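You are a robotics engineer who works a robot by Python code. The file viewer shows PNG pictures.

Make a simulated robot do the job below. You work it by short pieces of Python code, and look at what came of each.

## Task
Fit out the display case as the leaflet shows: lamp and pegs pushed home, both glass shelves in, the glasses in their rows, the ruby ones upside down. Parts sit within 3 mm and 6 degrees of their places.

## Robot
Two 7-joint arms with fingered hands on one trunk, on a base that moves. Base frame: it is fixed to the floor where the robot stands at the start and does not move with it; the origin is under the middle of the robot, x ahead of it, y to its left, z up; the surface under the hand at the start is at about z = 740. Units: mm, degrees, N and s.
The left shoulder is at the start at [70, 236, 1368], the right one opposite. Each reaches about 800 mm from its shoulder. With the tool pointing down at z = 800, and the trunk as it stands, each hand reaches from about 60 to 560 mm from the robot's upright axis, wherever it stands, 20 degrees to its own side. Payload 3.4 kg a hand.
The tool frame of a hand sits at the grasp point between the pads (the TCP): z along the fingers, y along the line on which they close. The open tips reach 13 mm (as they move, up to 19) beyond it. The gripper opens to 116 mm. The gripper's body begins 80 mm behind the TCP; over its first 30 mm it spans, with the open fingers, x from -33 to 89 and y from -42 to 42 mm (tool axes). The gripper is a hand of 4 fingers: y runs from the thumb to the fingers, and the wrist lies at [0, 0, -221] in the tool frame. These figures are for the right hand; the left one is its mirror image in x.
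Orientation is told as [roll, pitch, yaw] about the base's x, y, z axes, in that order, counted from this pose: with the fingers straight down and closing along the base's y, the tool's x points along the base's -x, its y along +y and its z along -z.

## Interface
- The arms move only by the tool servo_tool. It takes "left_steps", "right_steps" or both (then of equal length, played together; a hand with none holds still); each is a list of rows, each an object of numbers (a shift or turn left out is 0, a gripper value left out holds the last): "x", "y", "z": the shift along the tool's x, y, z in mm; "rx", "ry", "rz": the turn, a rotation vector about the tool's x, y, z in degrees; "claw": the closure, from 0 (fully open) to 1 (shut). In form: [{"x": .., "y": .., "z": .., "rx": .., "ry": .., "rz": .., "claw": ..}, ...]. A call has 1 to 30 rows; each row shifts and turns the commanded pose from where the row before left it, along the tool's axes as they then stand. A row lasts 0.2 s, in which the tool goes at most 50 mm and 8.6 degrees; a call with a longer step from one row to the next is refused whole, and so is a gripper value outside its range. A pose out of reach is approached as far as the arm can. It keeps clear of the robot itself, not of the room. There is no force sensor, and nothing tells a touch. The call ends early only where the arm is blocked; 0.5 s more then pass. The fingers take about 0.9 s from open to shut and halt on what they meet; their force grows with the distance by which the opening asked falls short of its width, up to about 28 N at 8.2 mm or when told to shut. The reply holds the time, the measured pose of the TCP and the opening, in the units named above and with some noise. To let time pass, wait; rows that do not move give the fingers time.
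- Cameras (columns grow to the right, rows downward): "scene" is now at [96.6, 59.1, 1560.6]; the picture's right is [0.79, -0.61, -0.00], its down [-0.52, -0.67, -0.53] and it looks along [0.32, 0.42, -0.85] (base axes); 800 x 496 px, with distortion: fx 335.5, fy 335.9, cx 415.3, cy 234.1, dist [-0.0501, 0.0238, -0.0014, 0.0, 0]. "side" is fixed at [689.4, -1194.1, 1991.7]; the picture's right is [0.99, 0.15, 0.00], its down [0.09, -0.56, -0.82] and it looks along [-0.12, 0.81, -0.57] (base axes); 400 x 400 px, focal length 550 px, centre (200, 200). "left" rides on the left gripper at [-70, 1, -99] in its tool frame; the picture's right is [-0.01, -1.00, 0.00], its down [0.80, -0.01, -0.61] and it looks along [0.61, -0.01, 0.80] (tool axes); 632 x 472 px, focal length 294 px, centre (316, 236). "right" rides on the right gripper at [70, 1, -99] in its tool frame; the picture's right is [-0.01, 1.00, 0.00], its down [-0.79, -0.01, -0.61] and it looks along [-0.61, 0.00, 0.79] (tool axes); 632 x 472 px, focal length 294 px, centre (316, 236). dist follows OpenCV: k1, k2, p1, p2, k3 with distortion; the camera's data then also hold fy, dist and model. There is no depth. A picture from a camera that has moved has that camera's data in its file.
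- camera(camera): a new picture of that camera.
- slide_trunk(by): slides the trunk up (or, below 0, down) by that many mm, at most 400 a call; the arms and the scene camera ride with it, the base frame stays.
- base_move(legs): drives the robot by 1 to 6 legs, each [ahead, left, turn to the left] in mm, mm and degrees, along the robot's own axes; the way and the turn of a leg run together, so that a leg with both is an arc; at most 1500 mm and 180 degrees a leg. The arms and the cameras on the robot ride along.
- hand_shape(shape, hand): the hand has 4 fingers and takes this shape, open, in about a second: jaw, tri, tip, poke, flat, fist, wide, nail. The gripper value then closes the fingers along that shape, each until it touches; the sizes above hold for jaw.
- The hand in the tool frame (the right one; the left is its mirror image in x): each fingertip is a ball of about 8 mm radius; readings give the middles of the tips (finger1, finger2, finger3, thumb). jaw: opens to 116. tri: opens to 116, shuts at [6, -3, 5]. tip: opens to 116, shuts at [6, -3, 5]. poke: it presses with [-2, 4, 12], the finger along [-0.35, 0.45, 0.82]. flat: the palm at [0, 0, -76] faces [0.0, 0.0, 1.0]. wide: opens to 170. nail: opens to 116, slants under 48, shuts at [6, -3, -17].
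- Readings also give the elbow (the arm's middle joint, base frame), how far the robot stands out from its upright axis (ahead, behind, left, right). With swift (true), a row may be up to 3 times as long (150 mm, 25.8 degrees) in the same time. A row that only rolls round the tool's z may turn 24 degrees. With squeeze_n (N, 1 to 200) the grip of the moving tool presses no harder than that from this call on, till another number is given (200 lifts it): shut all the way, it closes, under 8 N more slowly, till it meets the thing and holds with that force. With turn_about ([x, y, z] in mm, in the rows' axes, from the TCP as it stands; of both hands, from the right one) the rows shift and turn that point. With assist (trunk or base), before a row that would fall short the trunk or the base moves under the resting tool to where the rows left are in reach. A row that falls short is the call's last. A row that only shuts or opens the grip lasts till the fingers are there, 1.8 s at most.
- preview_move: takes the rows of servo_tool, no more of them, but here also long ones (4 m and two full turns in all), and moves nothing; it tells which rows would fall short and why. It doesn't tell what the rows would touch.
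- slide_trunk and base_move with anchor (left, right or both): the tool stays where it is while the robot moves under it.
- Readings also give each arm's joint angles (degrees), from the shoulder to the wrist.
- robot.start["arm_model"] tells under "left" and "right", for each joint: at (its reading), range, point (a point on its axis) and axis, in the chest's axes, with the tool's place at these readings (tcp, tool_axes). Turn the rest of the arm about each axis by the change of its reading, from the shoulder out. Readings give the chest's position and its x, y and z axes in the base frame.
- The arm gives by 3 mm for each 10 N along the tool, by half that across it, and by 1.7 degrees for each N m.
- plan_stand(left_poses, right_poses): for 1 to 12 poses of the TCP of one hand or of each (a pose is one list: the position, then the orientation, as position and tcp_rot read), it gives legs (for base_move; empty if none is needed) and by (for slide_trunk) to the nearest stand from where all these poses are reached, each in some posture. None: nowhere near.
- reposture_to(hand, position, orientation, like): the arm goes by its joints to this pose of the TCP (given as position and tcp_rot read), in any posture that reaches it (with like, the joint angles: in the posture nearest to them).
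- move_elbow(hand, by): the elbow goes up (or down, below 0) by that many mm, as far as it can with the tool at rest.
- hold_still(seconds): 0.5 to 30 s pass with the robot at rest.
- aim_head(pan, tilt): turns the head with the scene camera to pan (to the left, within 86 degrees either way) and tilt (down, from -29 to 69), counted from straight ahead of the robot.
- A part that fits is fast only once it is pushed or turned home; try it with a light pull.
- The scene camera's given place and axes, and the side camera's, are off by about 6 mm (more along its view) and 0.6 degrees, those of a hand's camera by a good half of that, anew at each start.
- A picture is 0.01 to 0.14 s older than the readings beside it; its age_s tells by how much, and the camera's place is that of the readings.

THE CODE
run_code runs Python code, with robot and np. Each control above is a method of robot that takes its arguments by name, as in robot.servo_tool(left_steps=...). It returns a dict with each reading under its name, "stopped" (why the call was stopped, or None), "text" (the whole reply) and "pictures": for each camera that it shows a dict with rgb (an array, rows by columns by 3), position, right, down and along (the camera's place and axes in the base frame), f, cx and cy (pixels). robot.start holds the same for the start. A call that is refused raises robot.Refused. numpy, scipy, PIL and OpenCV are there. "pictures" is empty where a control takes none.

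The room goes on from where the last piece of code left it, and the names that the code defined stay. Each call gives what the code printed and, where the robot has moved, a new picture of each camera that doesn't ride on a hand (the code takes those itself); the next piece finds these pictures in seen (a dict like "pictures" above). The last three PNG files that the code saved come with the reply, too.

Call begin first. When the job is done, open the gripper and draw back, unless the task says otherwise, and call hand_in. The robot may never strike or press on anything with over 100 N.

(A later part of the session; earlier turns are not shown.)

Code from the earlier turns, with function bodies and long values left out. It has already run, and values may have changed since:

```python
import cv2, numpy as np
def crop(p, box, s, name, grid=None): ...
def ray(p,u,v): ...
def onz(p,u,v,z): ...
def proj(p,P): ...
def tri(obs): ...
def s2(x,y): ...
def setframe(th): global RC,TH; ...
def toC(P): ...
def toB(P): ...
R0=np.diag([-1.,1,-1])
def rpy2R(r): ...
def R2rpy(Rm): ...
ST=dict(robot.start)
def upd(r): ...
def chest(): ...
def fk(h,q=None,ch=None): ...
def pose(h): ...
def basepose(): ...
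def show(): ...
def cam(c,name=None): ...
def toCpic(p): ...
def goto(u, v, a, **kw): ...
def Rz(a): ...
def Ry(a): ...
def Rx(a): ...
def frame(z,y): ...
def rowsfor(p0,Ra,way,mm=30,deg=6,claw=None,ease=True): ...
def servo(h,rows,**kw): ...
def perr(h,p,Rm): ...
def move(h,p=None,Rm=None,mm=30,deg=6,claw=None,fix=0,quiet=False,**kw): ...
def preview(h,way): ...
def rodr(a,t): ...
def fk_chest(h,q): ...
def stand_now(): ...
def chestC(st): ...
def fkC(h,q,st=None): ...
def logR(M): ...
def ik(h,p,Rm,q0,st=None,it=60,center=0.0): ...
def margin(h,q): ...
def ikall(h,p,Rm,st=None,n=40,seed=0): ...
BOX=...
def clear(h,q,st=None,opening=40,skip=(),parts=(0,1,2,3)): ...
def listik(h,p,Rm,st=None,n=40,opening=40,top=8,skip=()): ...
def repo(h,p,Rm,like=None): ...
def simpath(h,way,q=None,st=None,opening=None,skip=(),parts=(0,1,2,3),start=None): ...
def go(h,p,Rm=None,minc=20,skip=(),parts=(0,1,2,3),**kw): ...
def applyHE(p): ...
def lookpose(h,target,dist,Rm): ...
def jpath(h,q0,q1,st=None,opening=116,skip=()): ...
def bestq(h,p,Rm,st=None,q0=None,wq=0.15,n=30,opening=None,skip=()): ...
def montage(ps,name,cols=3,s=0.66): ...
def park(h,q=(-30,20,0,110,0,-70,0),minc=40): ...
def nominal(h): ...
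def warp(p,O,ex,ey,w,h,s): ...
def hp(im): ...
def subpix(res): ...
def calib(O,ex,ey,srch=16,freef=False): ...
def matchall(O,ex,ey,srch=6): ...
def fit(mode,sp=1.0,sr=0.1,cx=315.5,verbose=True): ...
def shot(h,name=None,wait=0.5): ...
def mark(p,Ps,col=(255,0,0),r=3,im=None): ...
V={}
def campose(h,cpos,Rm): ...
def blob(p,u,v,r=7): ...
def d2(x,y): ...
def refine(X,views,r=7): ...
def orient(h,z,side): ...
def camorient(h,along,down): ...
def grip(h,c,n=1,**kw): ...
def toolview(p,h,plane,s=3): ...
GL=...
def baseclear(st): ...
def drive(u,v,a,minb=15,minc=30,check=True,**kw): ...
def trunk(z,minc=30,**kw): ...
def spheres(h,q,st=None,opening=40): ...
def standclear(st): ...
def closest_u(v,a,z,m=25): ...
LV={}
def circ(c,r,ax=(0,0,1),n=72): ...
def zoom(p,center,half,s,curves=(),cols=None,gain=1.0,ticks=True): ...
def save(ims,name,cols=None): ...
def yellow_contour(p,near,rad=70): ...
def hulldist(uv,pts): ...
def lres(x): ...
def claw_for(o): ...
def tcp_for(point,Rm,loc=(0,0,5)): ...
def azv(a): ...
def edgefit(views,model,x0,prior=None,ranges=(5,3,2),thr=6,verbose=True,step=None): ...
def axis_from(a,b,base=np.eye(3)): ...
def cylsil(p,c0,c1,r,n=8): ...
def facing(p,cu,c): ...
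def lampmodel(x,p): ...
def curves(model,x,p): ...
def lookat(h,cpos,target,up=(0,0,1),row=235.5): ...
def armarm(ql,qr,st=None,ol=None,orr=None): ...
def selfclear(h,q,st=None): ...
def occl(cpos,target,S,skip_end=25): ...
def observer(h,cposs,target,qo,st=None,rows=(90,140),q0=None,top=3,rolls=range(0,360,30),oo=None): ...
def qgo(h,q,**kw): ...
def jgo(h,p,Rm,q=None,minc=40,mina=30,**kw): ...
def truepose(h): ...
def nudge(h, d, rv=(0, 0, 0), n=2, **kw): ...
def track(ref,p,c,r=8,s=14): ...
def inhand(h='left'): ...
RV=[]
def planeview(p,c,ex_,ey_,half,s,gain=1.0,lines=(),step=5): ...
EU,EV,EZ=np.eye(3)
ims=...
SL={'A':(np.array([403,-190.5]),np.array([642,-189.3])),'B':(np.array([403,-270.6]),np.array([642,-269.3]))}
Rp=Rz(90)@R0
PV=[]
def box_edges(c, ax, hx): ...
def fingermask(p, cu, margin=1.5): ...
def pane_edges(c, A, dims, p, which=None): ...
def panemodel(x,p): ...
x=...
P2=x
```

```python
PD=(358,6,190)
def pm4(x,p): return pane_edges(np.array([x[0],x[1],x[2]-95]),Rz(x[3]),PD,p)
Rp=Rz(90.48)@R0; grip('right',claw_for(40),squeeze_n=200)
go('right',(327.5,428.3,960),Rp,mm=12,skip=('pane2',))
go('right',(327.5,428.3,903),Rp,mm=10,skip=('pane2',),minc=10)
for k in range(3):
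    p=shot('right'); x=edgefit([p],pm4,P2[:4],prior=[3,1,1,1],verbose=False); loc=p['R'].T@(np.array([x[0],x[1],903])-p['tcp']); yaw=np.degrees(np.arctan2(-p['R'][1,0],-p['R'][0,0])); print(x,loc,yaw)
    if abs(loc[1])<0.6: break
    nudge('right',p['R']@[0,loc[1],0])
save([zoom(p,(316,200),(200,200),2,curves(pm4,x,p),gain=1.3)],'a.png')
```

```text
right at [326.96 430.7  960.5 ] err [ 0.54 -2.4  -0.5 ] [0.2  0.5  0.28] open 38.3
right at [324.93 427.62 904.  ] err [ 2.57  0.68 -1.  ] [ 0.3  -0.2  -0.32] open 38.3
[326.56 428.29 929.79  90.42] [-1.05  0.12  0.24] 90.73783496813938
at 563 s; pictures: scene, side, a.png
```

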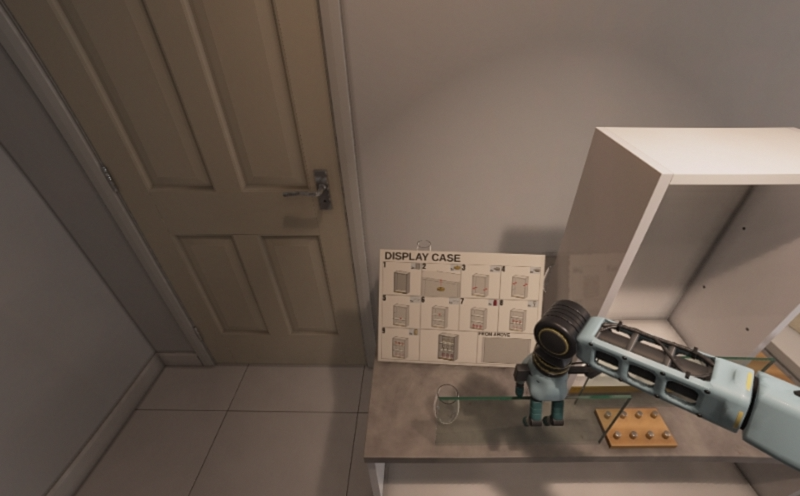

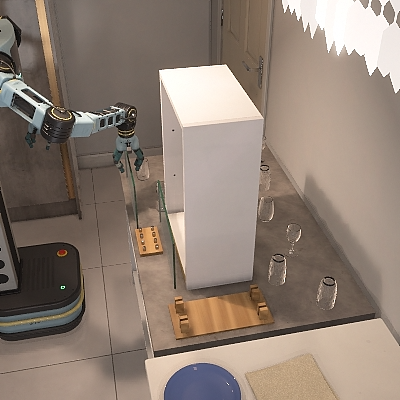

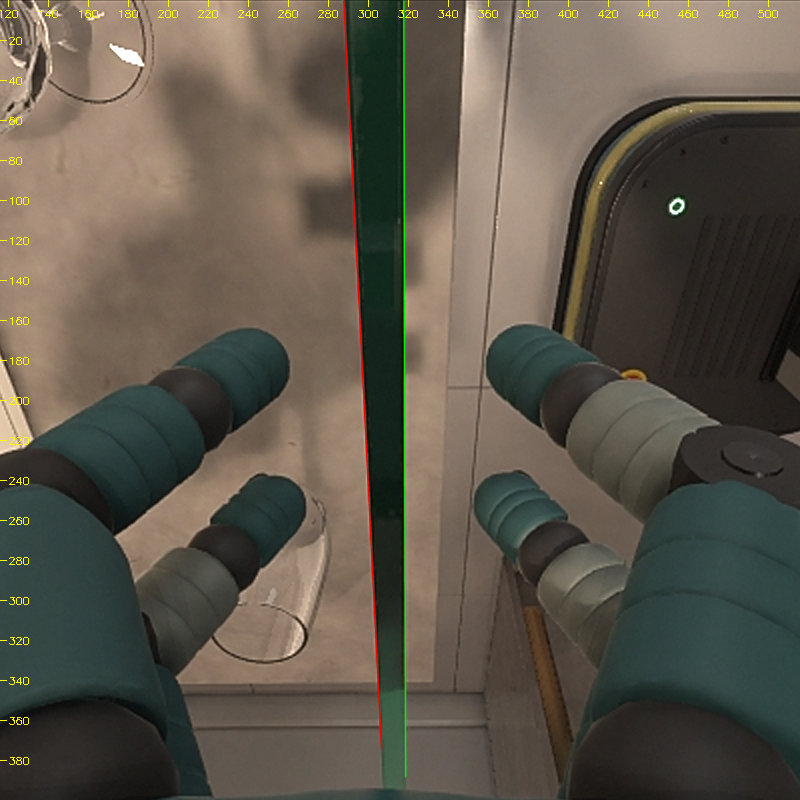

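```python
grip('right',claw_for(14)); servo('right',[{'claw':claw_for(10)},{'claw':claw_for(6)},{'claw':claw_for(3)},{'claw':1}]); print(ST['right_opening'],ST['right_fingertips'],pose('right')[0])
p1=shot('right')
nudge('right',(0,0,15),n=6); p2=shot('right',wait=1.5); print(ST['right_opening'],ST['right_fingertips'],pose('right')[0])
p3=shot('right',wait=3); print(ST['right_opening'],ST['right_fingertips'],pose('right')[0])
save([zoom(p,(316,200),(100,200),2,gain=1.3) for p in (p1,p2,p3)],'a.png')
```

```text
10.7 [[19.0, 6.9, 1.2], [-18.5, 7.0, 1.4], [-18.4, -8.2, 1.5], [17.5, -8.5, 2.1]] [326.41 427.59 903.3 ]
10.7 [[19.0, 6.9, 1.2], [-18.5, 7.0, 1.4], [-18.4, -8.2, 1.5], [17.5, -8.5, 2.1]] [327.58 427.57 917.8 ]
10.7 [[19.0, 6.9, 1.2], [-18.5, 7.0, 1.4], [-18.4, -8.2, 1.5], [17.5, -8.5, 2.1]] [327.58 427.57 917.7 ]
at 573 s; pictures: scene, side, a.png
```

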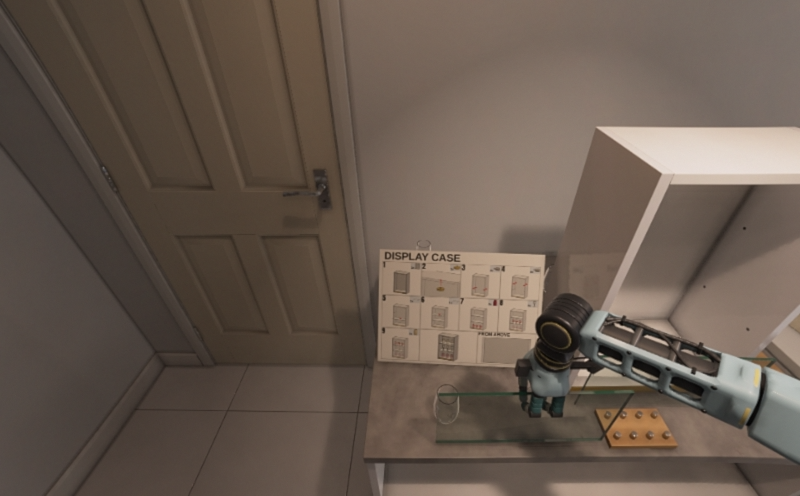

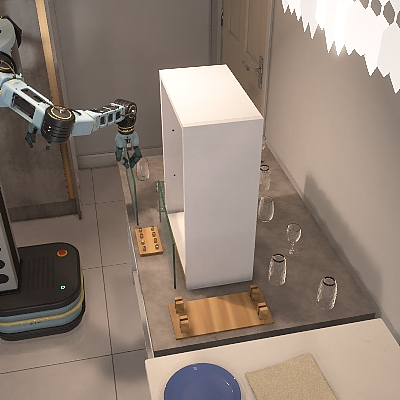

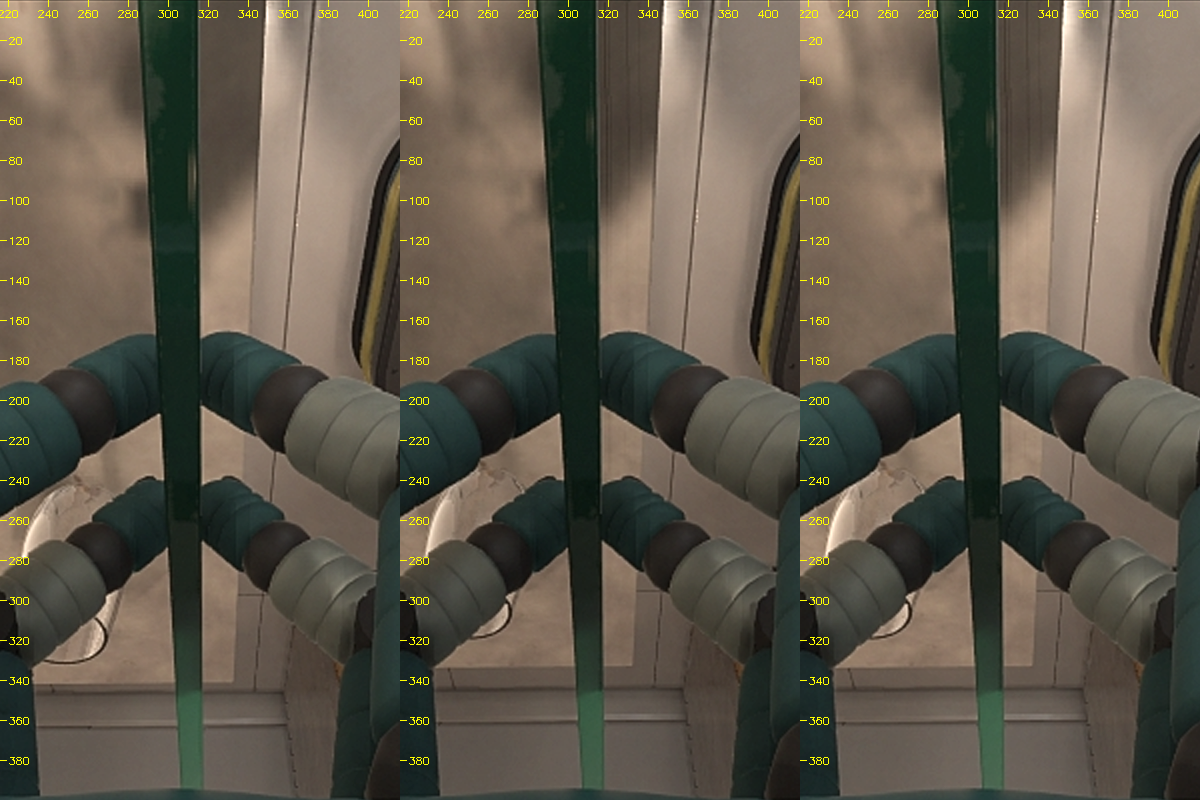

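```python
HELD={'left':None,'right':None}
_sph=spheres
def spheres(h,q,st=None,opening=40):
    S=_sph(h,q,st,opening)
    if HELD[h] is not None:
        p,Rm,_,_=fkC(h,q,st); Hh_=HELD[h]; S=np.vstack([S,np.c_[p+Hh_[:,:3]@Rm.T,Hh_[:,3],np.full(len(Hh_),3)]])
    return S
def pane_spheres(depth):
    P_=[(x,0,z,4) for x in np.linspace(-176,176,19) for z in(5-depth+3,5-depth+187)]+[(x,0,z,4) for x in(-176,176) for z in np.linspace(5-depth,195-depth,10)]
    return np.array(P_,float)
del BOX['pane2']; HELD['right']=pane_spheres(32)
GL['T1']=(389,586)
move('right',(315,428,960),Rp,mm=6)
go('right',(230,428,1000),Rp,mm=10,minc=10)
drive(-300,644,0)
p0,_=pose('right'); Rk=Rz(0.3)@R0
go('right',p0+[40,-30,0],Rk,mm=10,deg=3)
print(ST['right_opening']); show()
p=shot('right',wait=2); save([zoom(p,(316,200),(100,200),2,gain=1.3)],'a.png')
```

```text
right at [313.96 428.06 960.1 ] err [ 1.04 -0.06 -0.1 ] [-0.3  -0.3  -0.12] open 10.5
right at [229.61 427.2  999.4 ] err [0.39 0.8  0.6 ] [-0.    0.1   0.28] open 10.5
base [-299.39  644.19    0.3 ]
right at [ 117.37  397.91 1000.3 ] err [ 1.07 -0.47 -1.  ] [-0.4 -0.1  0. ] open 10.2
10.2
left C [-193.5   993.82  733.9 ] x [0.27 0.94 0.2 ] y [ 0.96 -0.25 -0.12] z [-0.06  0.22 -0.97] open 57.5 jaw q [-54.8, 20.2, 0.1, 115.0, 0.3, -65.2, -0.1] elbow [-428.1   977.11 1129.  ]
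right C [ 117.37  397.91 1000.3 ] x [-1.   -0.01  0.  ] y [-0.01  1.    0.01] z [-0.    0.01 -1.  ] open 10.2 jaw q [59.2, 63.3, -69.5, 115.8, 74.8, -88.9, -39.9] elbow [ -96.76  183.92 1237.4 ]
base [-299.39  644.19    0.3 ] chest z 1299.7 out [469.0, 263.0, 391.0, 540.0] t 589.2
at 591 s; pictures: scene, side, a.png
```

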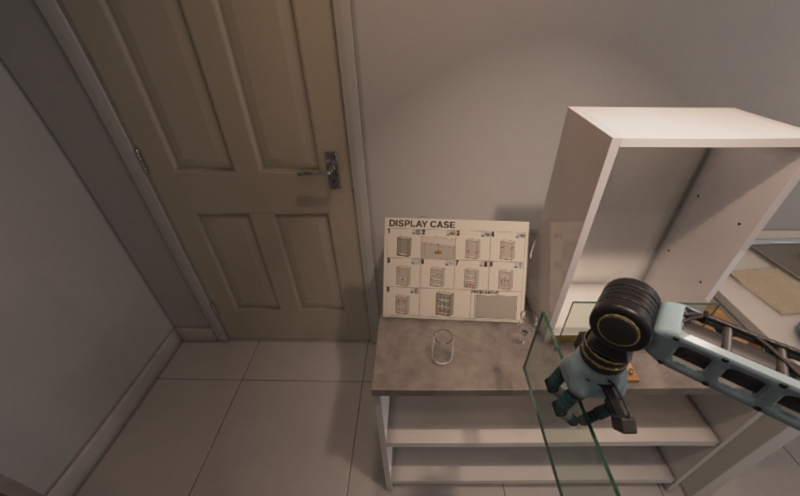

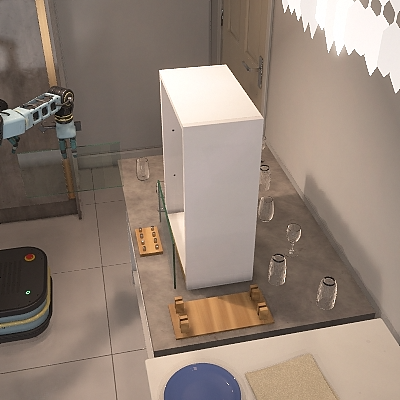

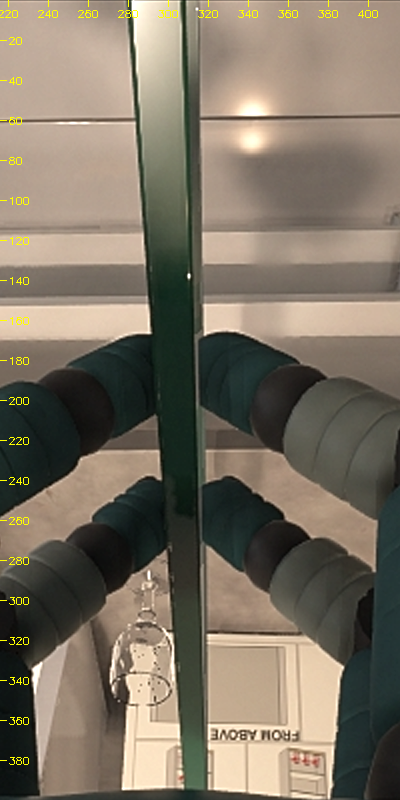

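```python
drive(-300,-10,0); drive(-70,-10,0)
go('right',(522.5,-270,980),Rk,mm=10)
show(); print(ST['right_opening'])
ob=observer('left',[(240,-200,860),(260,-170,850),(280,-140,860),(300,-120,850)],(430,-270,790),ST['right_joint angles'],rows=(110,200),top=8)
```

```text
base [-295.85  -30.79    0.5 ]
base [-70.16 -10.78  -0.5 ]
right at [ 522.79 -268.57  981.8 ] err [-0.29 -1.43 -1.8 ] [0.2 0.1 0. ] open 10.1
left C [ 40.79 329.96 734.6 ] x [0.29 0.94 0.2 ] y [ 0.96 -0.27 -0.12] z [-0.06  0.22 -0.97] open 57.5 jaw q [-55.0, 20.2, 0.1, 115.1, 0.2, -65.1, 0.0] elbow [-190.99  321.17 1131.7 ]
right C [ 522.79 -268.57  981.8 ] x [-1.   -0.01 -0.  ] y [-0.01  1.   -0.  ] z [ 0. -0. -1.] open 10.1 jaw q [69.3, 31.5, -69.9, 59.3, 70.1, -88.4, -65.7] elbow [ 232.98 -369.31 1221.2 ]
base [-70.16 -10.78  -0.5 ] chest z 1300.8 out [642.0, 263.0, 391.0, 428.0] t 602.4
10.1
76 [ 392.64 -196.09  854.34] [ 22.   1. -62.  67.  24. -16. -61.] ((np.float64(300.0), np.float64(-120.0), np.float64(850.0)), 150, 110, 24, (19.6, 'pane1', 2), 38, 56)
76 [ 392.64 -196.09  854.34] [ 27.   3. -70.  67.  15. -15. -44.] ((np.float64(300.0), np.float64(-120.0), np.float64(850.0)), 150, 110, 26, (19.6, 'pane1', 2), 38, 64)
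75 [ 392.64 -196.09  854.34] [ 35.   5. -82.  67.  -3. -14. -13.] ((np.float64(300.0), np.float64(-120.0), np.float64(850.0)), 150, 110, 28, (19.6, 'pane1', 2), 38, 77)
75 [ 392.64 -196.09  854.34] [ 46.   5. -99.  67. -24. -16.  26.] ((np.float64(300.0), np.float64(-120.0), np.float64(850.0)), 150, 110, 28, (19.6, 'pane1', 2), 38, 94)
74 [ 392.64 -196.09  854.34] [  49.    5. -103.   67.  -26.  -17.   32.] ((np.float64(300.0), np.float64(-120.0), np.float64(850.0)), 150, 110, 28, (19.6, 'pane1', 2), 38, 97)
74 [ 377.05 -211.5   859.08] [ 23.  -1. -70.  70. -11. -25. -53.] ((np.float64(300.0), np.float64(-120.0), np.float64(850.0)), 180, 110, 22, (38.3, 'pane1', 3), 17, 50)
74 [ 377.05 -211.5   859.08] [ 35.   2. -86.  70. -16. -28. -28.] ((np.float64(300.0), np.float64(-120.0), np.float64(850.0)), 180, 110, 25, (38.3, 'pane1', 3), 17, 66)
74 [ 389.53 -186.44  844.6 ] [ 15.  -1. -54.  66.  27. -12. -42.] ((np.float64(280.0), np.float64(-140.0), np.float64(860.0)), 120, 110, 22, (6.7, 'rack', 3), 47, 51)
at 602 s; pictures: scene, side
```

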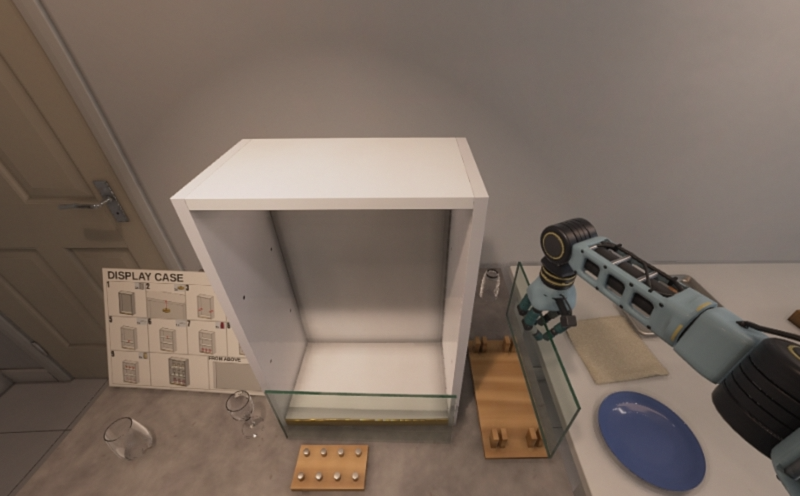

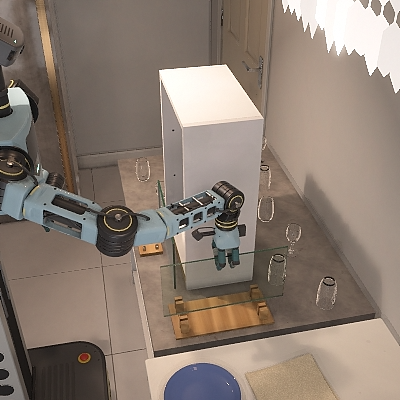

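```python
p=shot('right',wait=1); save([zoom(p,(316,200),(100,200),2.5,gain=1.3)],'a.png')
ob=observer('left',[(170,-220,870),(190,-200,880),(200,-160,870),(160,-180,900)],(450,-270,790),ST['right_joint angles'],rows=(90,140),top=8)
```

```text
108 [ 279.1  -172.96  887.44] [ -6.  -0. -66.  89. -62. -43.  40.] ((np.float64(160.0), np.float64(-180.0), np.float64(900.0)), 120, 90, 23, (105.1, 'rack', 3), 78, 61)
108 [ 319.64 -166.74  864.45] [ -6.  -1. -56.  82. -66. -25.  40.] ((np.float64(200.0), np.float64(-160.0), np.float64(870.0)), 120, 90, 22, (59.7, 'rack', 3), 62, 60)
108 [ 319.64 -166.74  864.45] [  5.   5. -69.  82. -61. -35.  50.] ((np.float64(200.0), np.float64(-160.0), np.float64(870.0)), 120, 90, 28, (59.7, 'rack', 3), 62, 72)
107 [ 277.64 -187.35  877.7 ] [  2.   3. -71.  89. -46. -42.  37.] ((np.float64(160.0), np.float64(-180.0), np.float64(900.0)), 120, 140, 26, (96.1, 'rack', 3), 72, 66)
107 [ 277.64 -187.35  877.7 ] [  5.   4. -74.  89. -45. -44.  39.] ((np.float64(160.0), np.float64(-180.0), np.float64(900.0)), 120, 140, 27, (96.1, 'rack', 3), 72, 66)
107 [ 279.1  -172.96  887.44] [  3.   3. -76.  89. -56. -51.  46.] ((np.float64(160.0), np.float64(-180.0), np.float64(900.0)), 120, 90, 26, (105.1, 'rack', 3), 78, 66)
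107 [ 319.64 -166.74  864.45] [ 16.   8. -82.  82. -55. -43.  58.] ((np.float64(200.0), np.float64(-160.0), np.float64(870.0)), 120, 90, 31, (59.7, 'rack', 3), 62, 72)
107 [ 279.23 -192.63  903.89] [ 11.  -2. -82.  87. -46. -64.  14.] ((np.float64(160.0), np.float64(-180.0), np.float64(900.0)), 150, 90, 21, (113.3, 'pane1', 3), 60, 50)
at 603 s; pictures: scene, side, a.png
```

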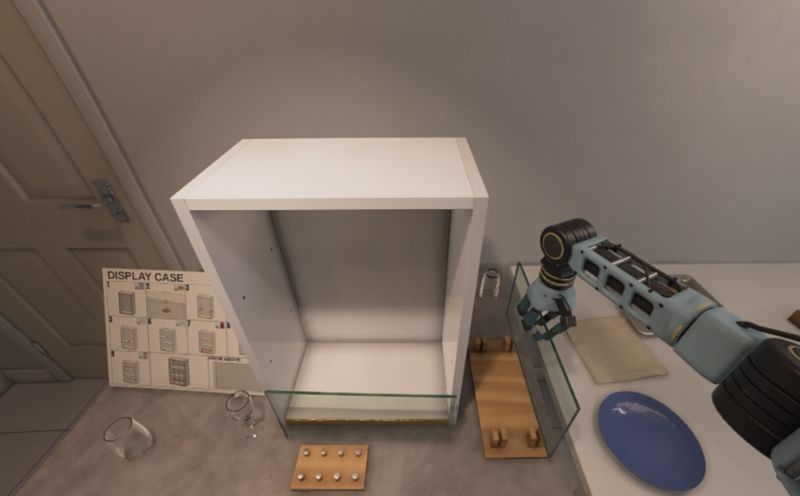

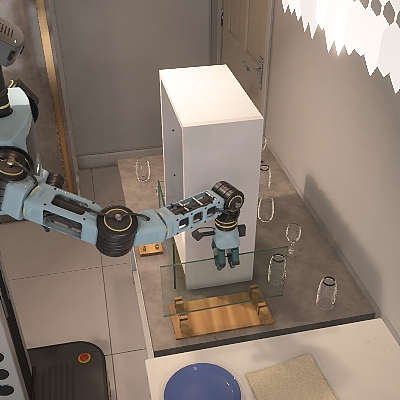

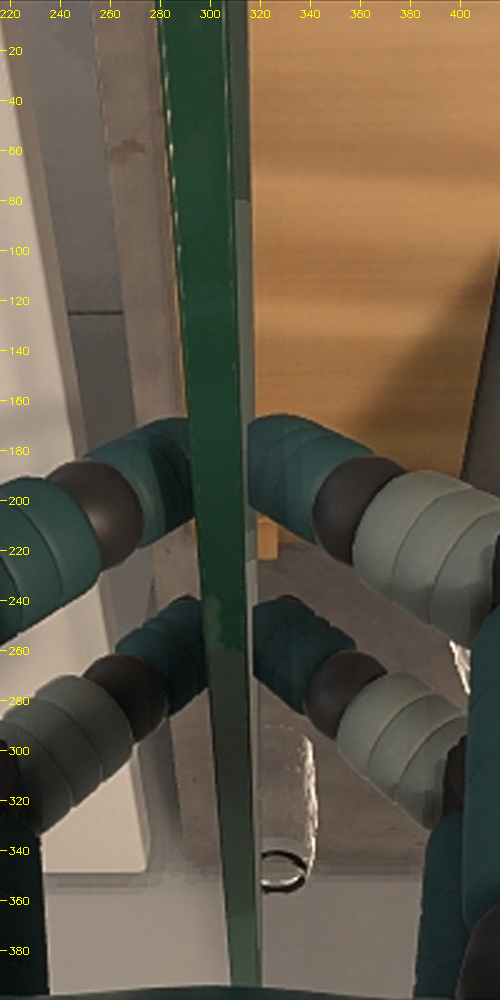

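```python
grip('left',0.9); _,ppo,Rmo,qo,_=ob[5]
q,ok=ik('left',ppo+[-70,170,0],Rmo,qo,center=0.2); print(q,ok,selfclear('left',q),clear('left',q))
if jgo('left',ppo+[-70,170,0],Rmo,q,minc=60) and go('left',ppo,Rmo,minc=50):
    pl=shot('left'); pr=shot('right',wait=0)
    def pane_pose(x): return x[:3],Rz(x[3])@Ry(x[4])@Rx(x[5])
    def pm6(x,p): return pane_edges(*pane_pose(x),PD,p)
    c0=pr['tcp']+pr['R']@np.array([0,0,68]); x=np.r_[c0,0.3,0,0]
    save([zoom(pl,(316,200),(250,200),2.5,curves(pm6,x,pl),gain=1.2)],'a.png'); show()
```

```text
[ -9.28  39.02 -74.87 117.69 -67.13 -49.66  58.18] True 85.58566408537445 (150.2, 'counter', 3)
left repo err [-0.42 -0.47 -0.02] [-0.12 -0.22 -0.03] q [-33.5, 28.4, -35.8, 116.9, -33.6, -56.7, 27.2]
left repo err [-0.63  0.05  1.04] [-0.08  0.07 -0.13] q [-10.4, 39.1, -74.0, 117.9, -68.0, -49.1, 57.9]
left at [ 278.12 -173.75  888.6 ] err [ 0.98  0.78 -1.16] [-0.03  0.14 -0.09] open 12.0
left C [ 278.2 -174.1  888.5] x [0.58 0.7  0.41] y [ 0.12 -0.58  0.81] z [ 0.81 -0.42 -0.42] open 12.0 jaw q [1.7, 3.3, -74.7, 89.7, -57.6, -50.3, 45.3] elbow [  14.76  211.34 1025.7 ]
right C [ 523.19 -269.47  980.5 ] x [-1.   -0.01 -0.  ] y [-0.01  1.   -0.  ] z [ 0. -0. -1.] open 10.0 jaw q [69.2, 31.7, -69.9, 59.8, 70.1, -88.4, -65.3] elbow [ 231.64 -371.69 1225.1 ]
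base [-70.16 -10.78  -0.5 ] chest z 1300.9 out [642.0, 263.0, 295.0, 430.0] t 611.5
at 611 s; pictures: scene, side, a.png
```

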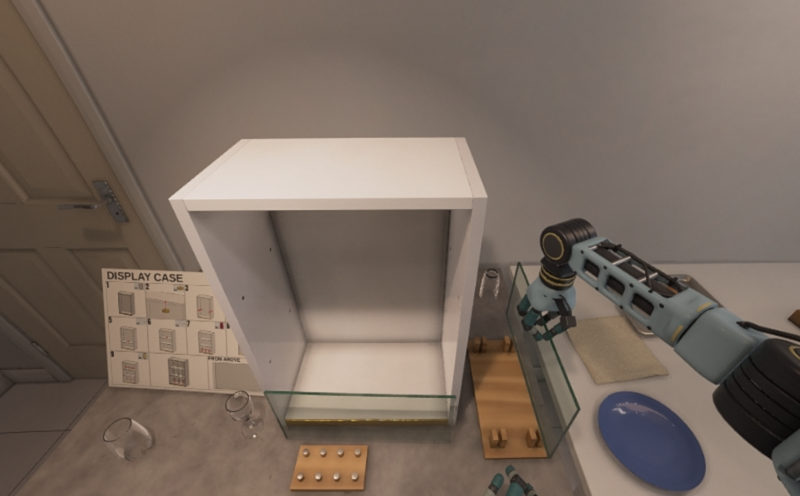

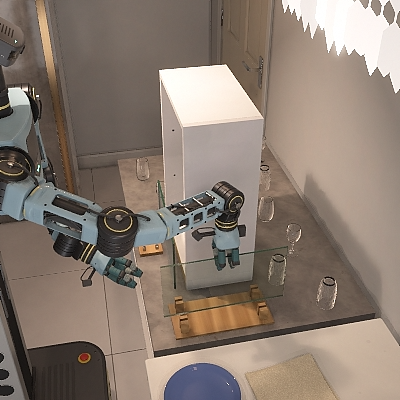

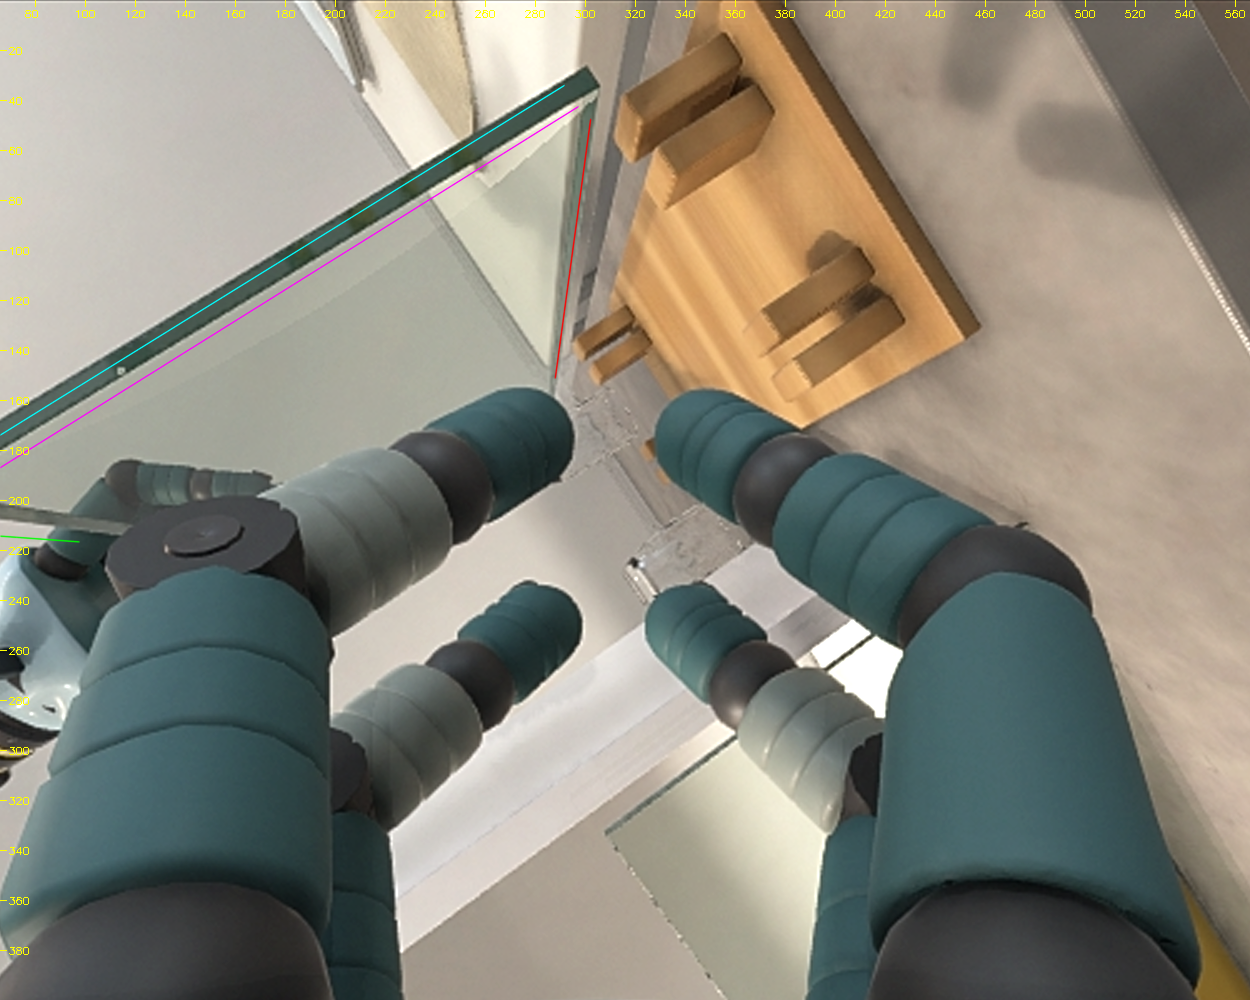

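```python
def reaim(h,cpos,target,row=90,**kw):
    p=shot(h,wait=0); pp,Rm=lookat(h,np.array(cpos,float),target,-p['down'],row); return go(h,pp,Rm,**kw)
reaim('left',(165,-243,880),(450,-270,790),85,minc=50)
print(armarm(ST['left_joint angles'],ST['right_joint angles']))
def slotaxes(k):
    a,b=SL[k]; d=np.r_[b-a,0]; d/=np.linalg.norm(d); return np.r_[a,790],np.r_[b,790],d,np.cross(EZ,d)
def postmodel(x,p,k='B'):
    a,b,d,n=slotaxes(k); out=[]; t=np.linspace(4,32,10)[:,None]
    for c,o in((a,x[0]),(b,x[1])):
        f=c-12*d+o*n+x[2]*EZ
        for s in(-15.4,-3.5,3.5,15.4): out.append(f+s*n-t*EZ)
        for s in(-1,1): out.append(f+s*n*np.linspace(6,13,5)[:,None])
    return [(cu,fingermask(p,cu)) for cu in out]
pl=shot('left'); pr=shot('right',wait=0)
c0=pr['tcp']+pr['R']@np.array([0,0,68]); x=np.r_[c0,0.3,0,0]
x=edgefit([pl,pr],pm6,x,prior=[3,3,3,1,1,1],ranges=(6,4,3,2)); xp=edgefit([pl],postmodel,[0,0,0],prior=[1,1,1],ranges=(2,2),thr=4)
save([zoom(pl,(316,95),(150,95),4.5,curves(pm6,x,pl)+curves(postmodel,xp,pl),gain=1.2)],'a.png')
```

```text
NOT MOVED: left hand would fall short: row 1 (row 1: the arm would meet the robot's body; short by 18.0 mm and 5.0 degrees; the last pose is in reach with the trunk moved by -150.0 mm; with assist the robot looks for a place from which the rows are in reach)
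92.27672095631932
edgefit [ 523.33 -269.65  911.31    0.93   -0.84    0.2 ] n 122 med 0.21 inl 0.89
edgefit [ 0.19  0.36 -0.93] n 92 med 0.39 inl 0.65
at 612 s; pictures: scene, side, a.png
```

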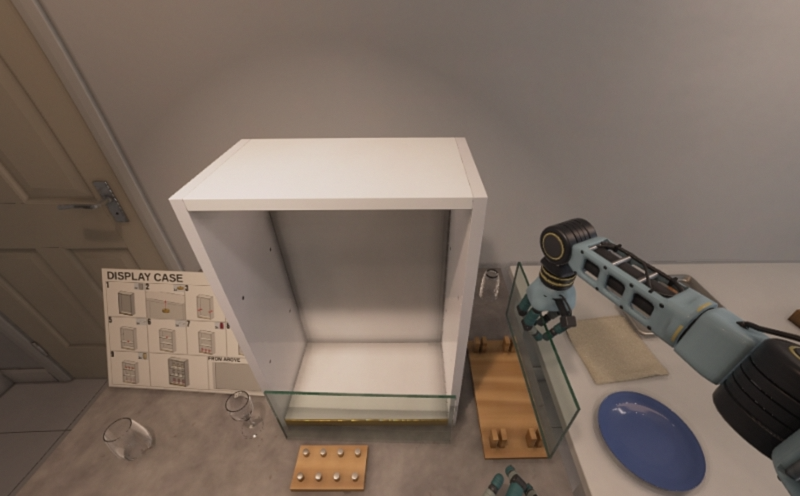

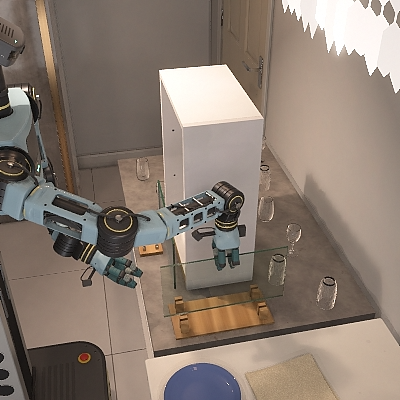

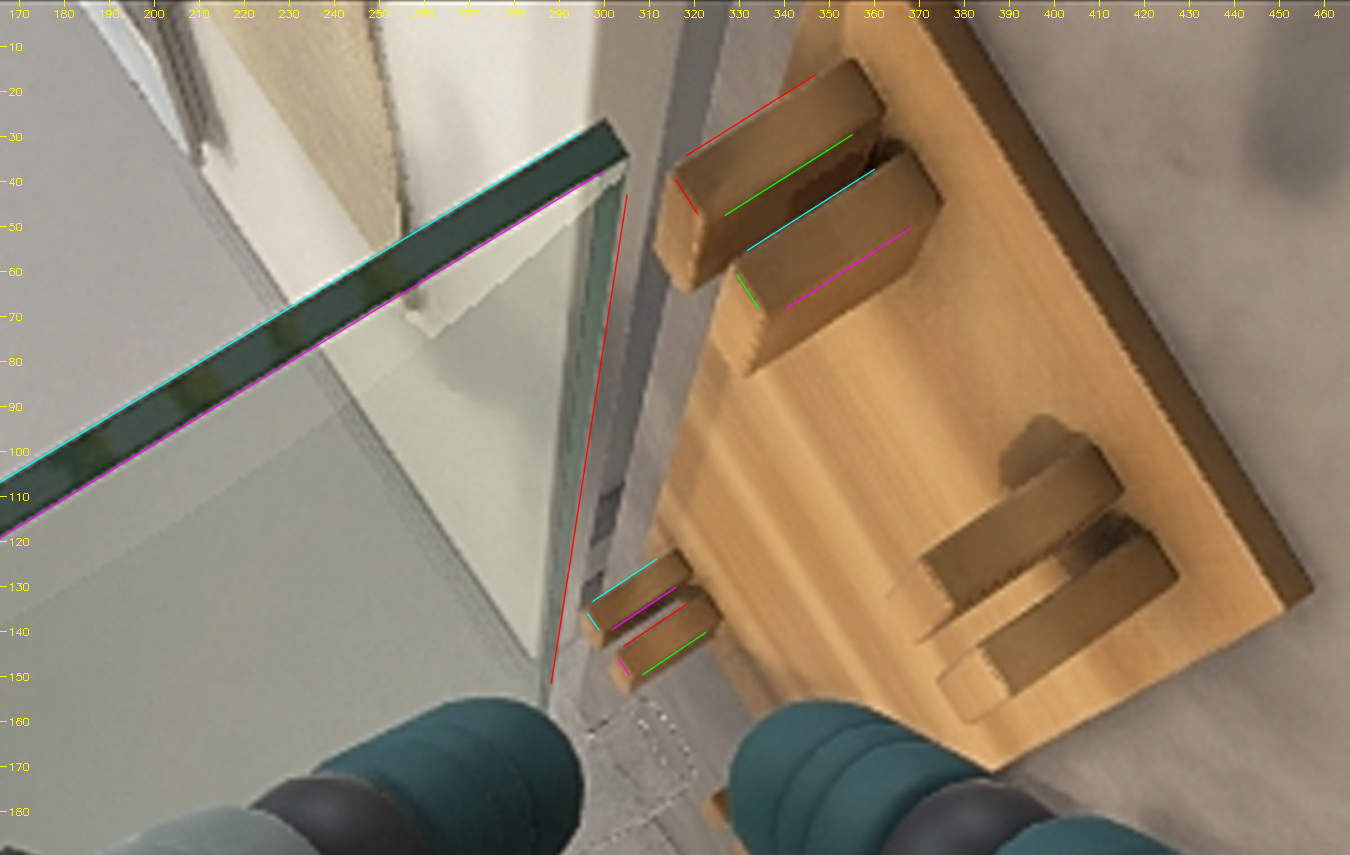

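```python
bu,bv,ba=basepose(); goto(bu,bv-80,ba,anchor='both'); show()
reaim('left',(165,-245,880),(450,-270,790),85,minc=50)
print(armarm(ST['left_joint angles'],ST['right_joint angles']))
pl=shot('left',wait=1); pr=shot('right',wait=0)
x=edgefit([pl,pr],pm6,x,prior=[3,3,3,1,1,1],ranges=(6,4,3,2)); xp=edgefit([pl],postmodel,[0,0,0],prior=[1,1,1],ranges=(2,2),thr=4)
save([zoom(pl,(316,95),(120,95),4.5,curves(pm6,x,pl)+curves(postmodel,xp,pl),gain=1.2)],'a.png')
save([zoom(pr,(310,70),(40,70),6,curves(pm6,x,pr),gain=1.2),zoom(pr,(310,200),(40,70),6,curves(pm6,x,pr),gain=1.2),zoom(pr,(310,200),(40,70),6,gain=1.2)],'b.png')
```

```text
base [-70.6  -91.54  -0.4 ]
left C [ 277.74 -171.36  887.4 ] x [0.58 0.7  0.41] y [ 0.13 -0.58  0.81] z [ 0.8  -0.42 -0.42] open 12.0 jaw q [-1.2, 19.0, -71.6, 104.4, -55.1, -47.8, 44.8] elbow [   3.57  208.65 1030.4 ]
right C [ 522.82 -268.48  981.6 ] x [-1.   -0.01 -0.  ] y [-0.01  1.   -0.  ] z [ 0. -0. -1.] open 10.0 jaw q [70.6, 22.6, -72.2, 58.5, 69.2, -88.8, -57.3] elbow [ 249.16 -411.88 1221.9 ]
base [-70.6  -91.54  -0.4 ] chest z 1300.5 out [643.0, 263.0, 360.0, 391.0] t 614.6
left at [ 279.77 -212.59  876.8 ] err [ 0.72 -0.34 -1.83] [0.23 0.16 0.13] open 12.0
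61.78846280309382
edgefit [ 523.23 -269.05  910.91    0.7    -0.71    0.18] n 131 med 0.23 inl 0.86
edgefit [-0.83 -0.41 -1.73] n 94 med 0.44 inl 0.73
at 618 s; pictures: scene, side, a.png, b.png
```

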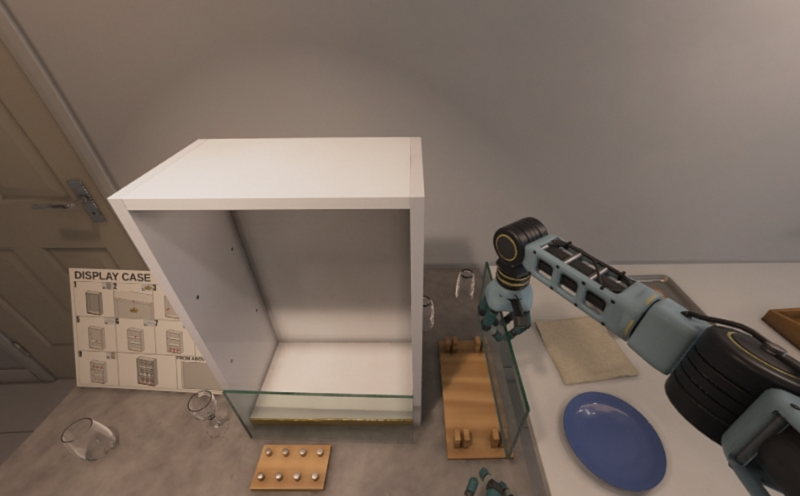

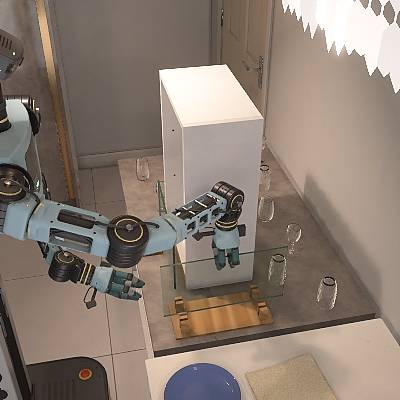

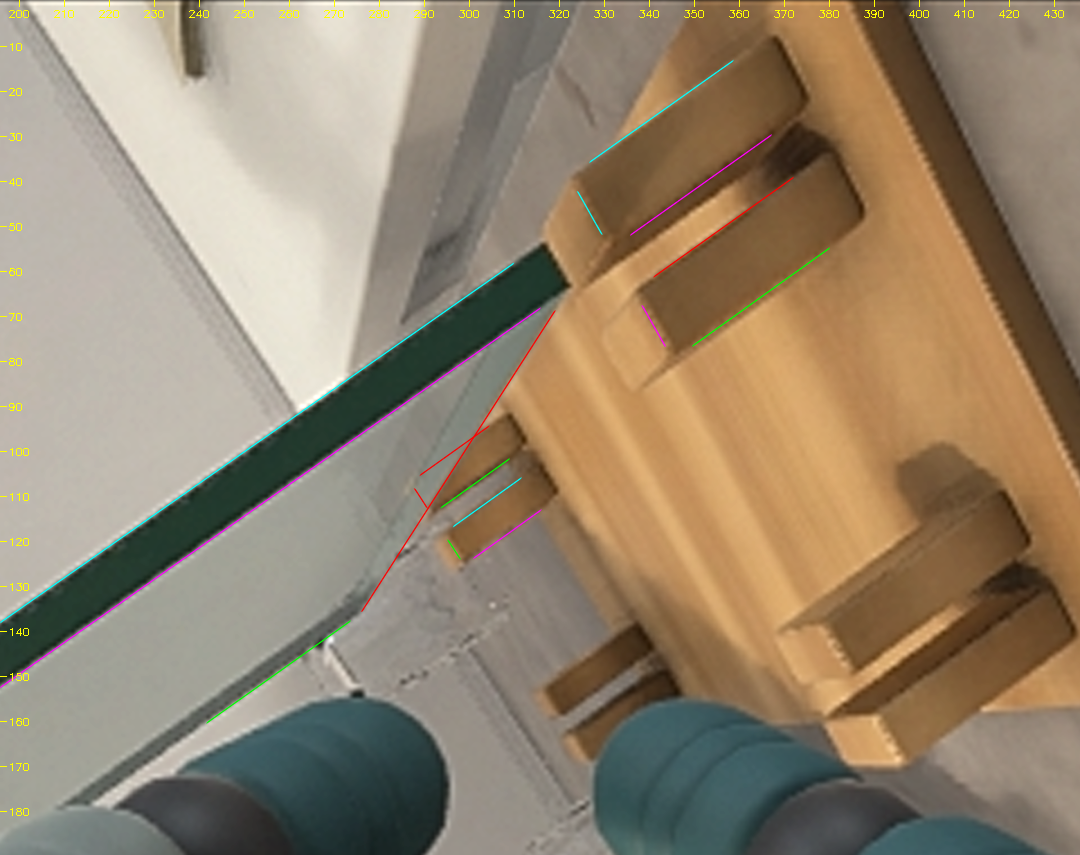

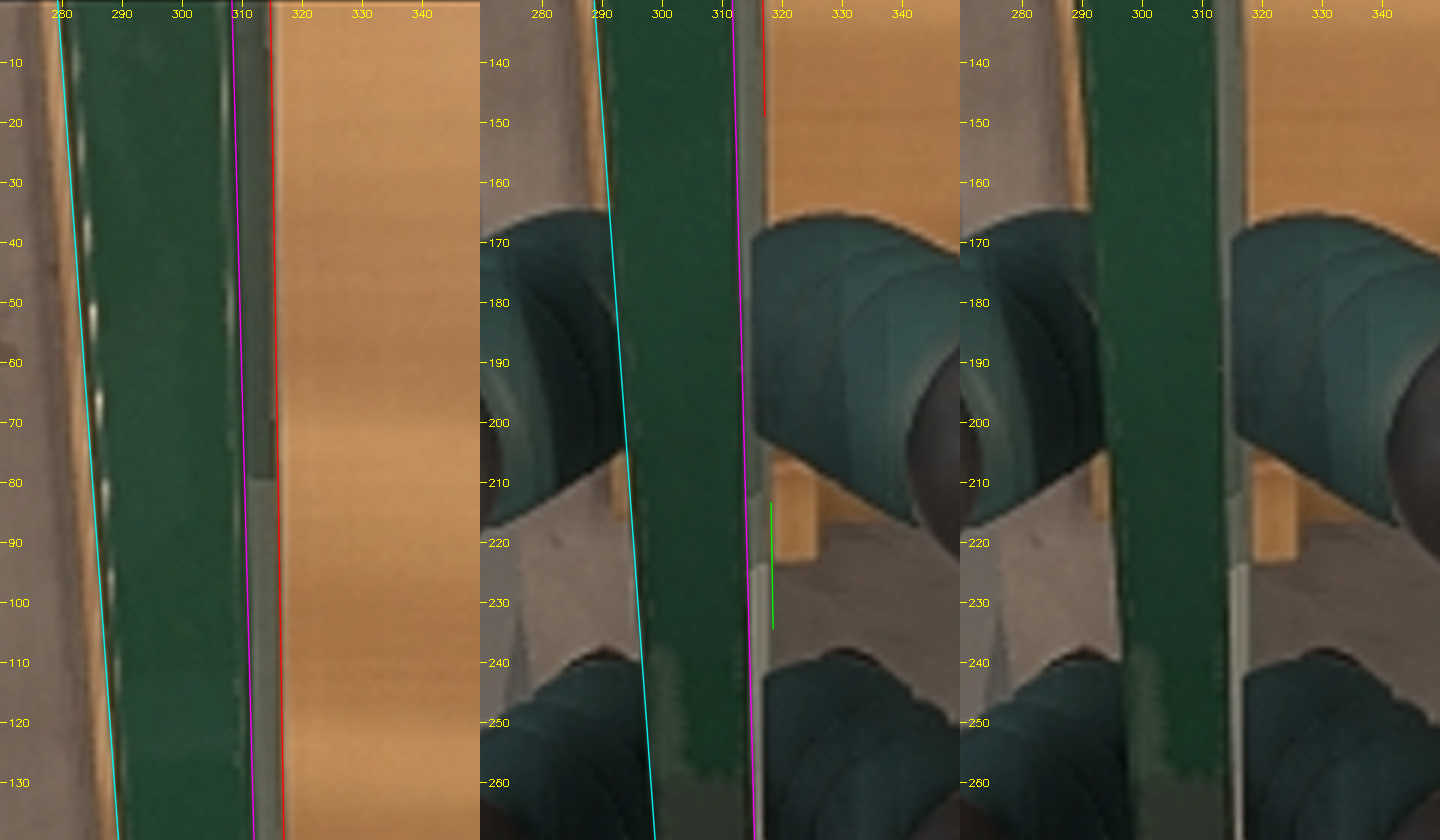

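```python
def gaps(x,k):
    c,A=pane_pose(x); a,b,d,n=slotaxes(k); out=[]
    for s in(a,b):
        bot=c-95*A[:,2]; t=((s-bot)@d)/(A[:,0]@d); P_=bot+t*A[:,0]; out.append(((P_-s)@n,P_[2]-790))
    return np.array(out)
def farpost(x,p,k):
    a,b,d,n=slotaxes(k); cu=b+(15.4+x[0])*n+np.linspace(-11,10,14)[:,None]*d; return [(cu,fingermask(p,cu,0.5))]
def measure(k,x0,draw=True):
    pl=shot('left',wait=1); pr=shot('right',wait=0)
    x0=np.array(x0); x0[:3]=pr['tcp']+pr['R']@PIN
    xj=edgefit([pl,pr],pm6,x0,prior=[2,2,2,1,1,1],ranges=(5,3,2),verbose=False)
    xl=edgefit([pl],pm6,xj,prior=[.3,2,1,1,.5,1],ranges=(2,2),verbose=False); xr=edgefit([pr],pm6,xj,prior=[.1,2,.3,1,.1,1],ranges=(2,2),verbose=False)
    pm=lambda x,p:postmodel(x,p,k); xp=edgefit([pl],pm,[0,0,-1],prior=[1,1,1],ranges=(2,2),thr=4,verbose=False)
    fp=lambda x,p:farpost(x,p,k); xf=edgefit([pr],fp,[0],prior=[3],ranges=(4,2),thr=4,verbose=False)
    gl=gaps(xl,k); gr=gaps(xr,k)
    print('left : near %.2f far %.2f'%(gl[0,0]-xp[0],gl[1,0]-xp[1]),'| right: near %.2f far %.2f'%(gr[0,0]-xf[0],gr[1,0]-xf[0]),'| height',gaps(xj,k)[:,1],'offs',xp,xf,'pane',xj)
    if draw:
        a,b,_,_=slotaxes(k)
        save([zoom(pl,(a+b*0.25)/1.25,(65,65),5,curves(pm6,xl,pl)+curves(pm,xp,pl),gain=1.2),zoom(pr,b,(30,40),8,curves(pm6,xr,pr)+curves(fp,xf,pr),gain=1.3)],'a.png')
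    return xj,np.array([gl[0,0]-xp[0],gl[1,0]-xp[1],gr[0,0]-xf[0],gr[1,0]-xf[0]])
PIN=pr['R'].T@(x[:3]-pr['tcp']); print(PIN)
x,g=measure('B',x)
```

```text
[-0.53 -0.39 70.6 ]
left : near 1.06 far 2.40 | right: near 2.12 far 3.52 | height [24.45 27.  ] offs [-0.61 -0.21 -1.82] [-1.47] pane [ 523.36 -268.99  910.74    0.7    -0.61    0.22]
at 619 s; pictures: scene, side, a.png
```

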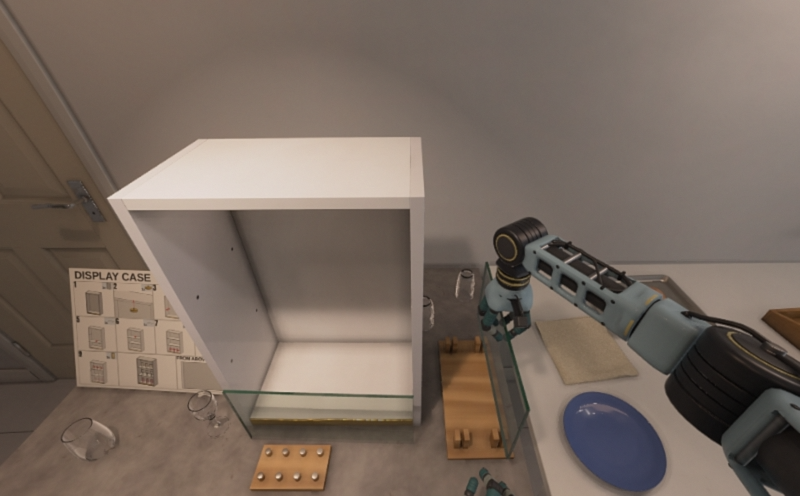

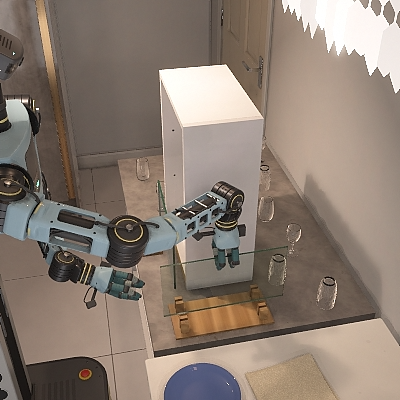

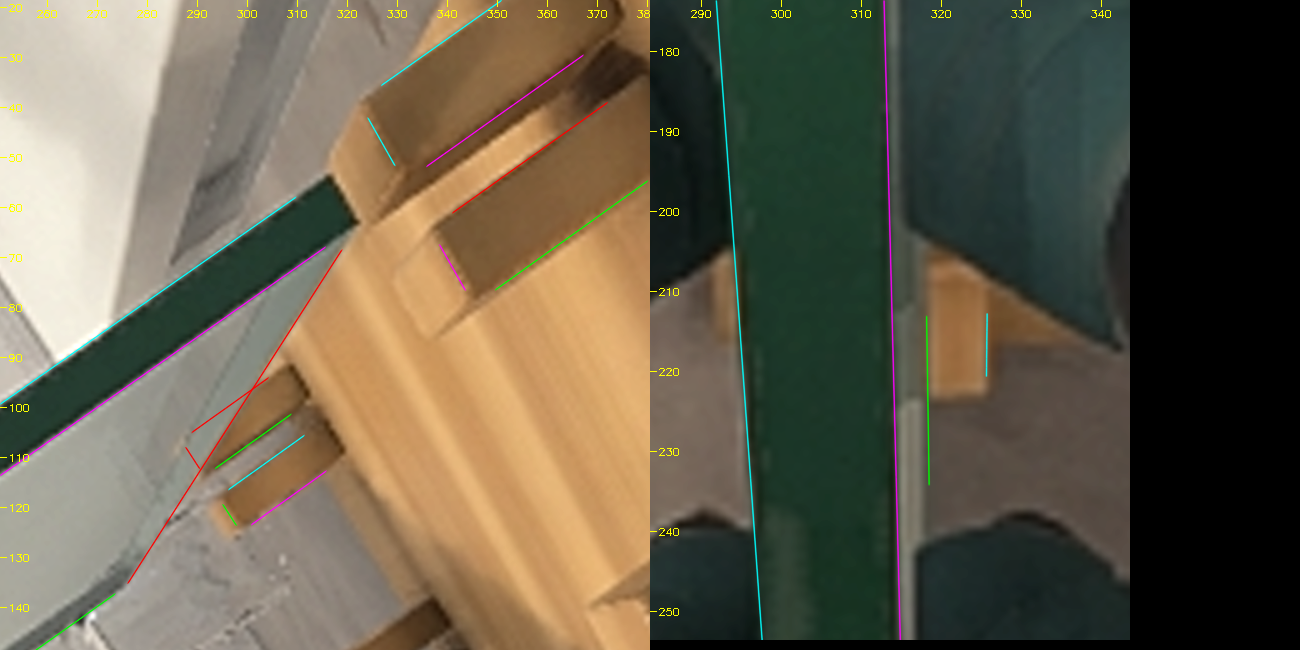

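```python
def est(g): return np.array([0.7*g[0]+0.3*g[2],0.55*g[1]+0.45*g[3]])
nudge('right',(0,-2.1,-21),(0,0.5,-0.33),n=7)
for k in range(5):
    x,g=measure('B',x); e=est(g); print('  est',e)
    if np.abs(e).max()<0.35: break
    nudge('right',(0,-e.mean(),0),(0,0,-np.degrees((e[1]-e[0])/239)),n=2)
```

```text
left : near -0.28 far 0.66 | right: near -0.03 far 1.21 | height [4.33 7.35] offs [-0.58 -0.44 -1.84] [-0.39] pane [ 521.82 -270.42  890.84    0.64   -0.72    0.14]
  est [-0.21  0.91]
left : near -0.22 far 0.58 | right: near -0.28 far 1.10 | height [5.74 8.55] offs [-0.53 -0.3  -1.78] [-0.37] pane [ 519.32 -270.35  892.11    0.65   -0.67    0.12]
  est [-0.24  0.81]
left : near 0.72 far -0.46 | right: near 0.79 far -0.21 | height [5.41 6.94] offs [-0.44 -0.42 -1.95] [-0.31] pane [ 518.41 -270.51  891.15    0.09   -0.37    0.19]
  est [ 0.74 -0.34]
left : near 0.78 far -0.80 | right: near 0.45 far -0.53 | height [7.3  7.56] offs [-0.55 -0.31 -1.94] [0.09] pane [ 515.64 -270.57  892.42    0.04   -0.06    0.19]
  est [ 0.68 -0.68]
left : near -1.78 far -0.95 | right: near -1.73 far -0.70 | height [7.03 7.34] offs [-0.19 -0.56 -1.8 ] [-0.16] pane [ 515.2  -271.36  892.17    0.51   -0.07   -0.17]
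  est [-1.77 -0.84]
at 630 s; pictures: scene, side, a.png
```

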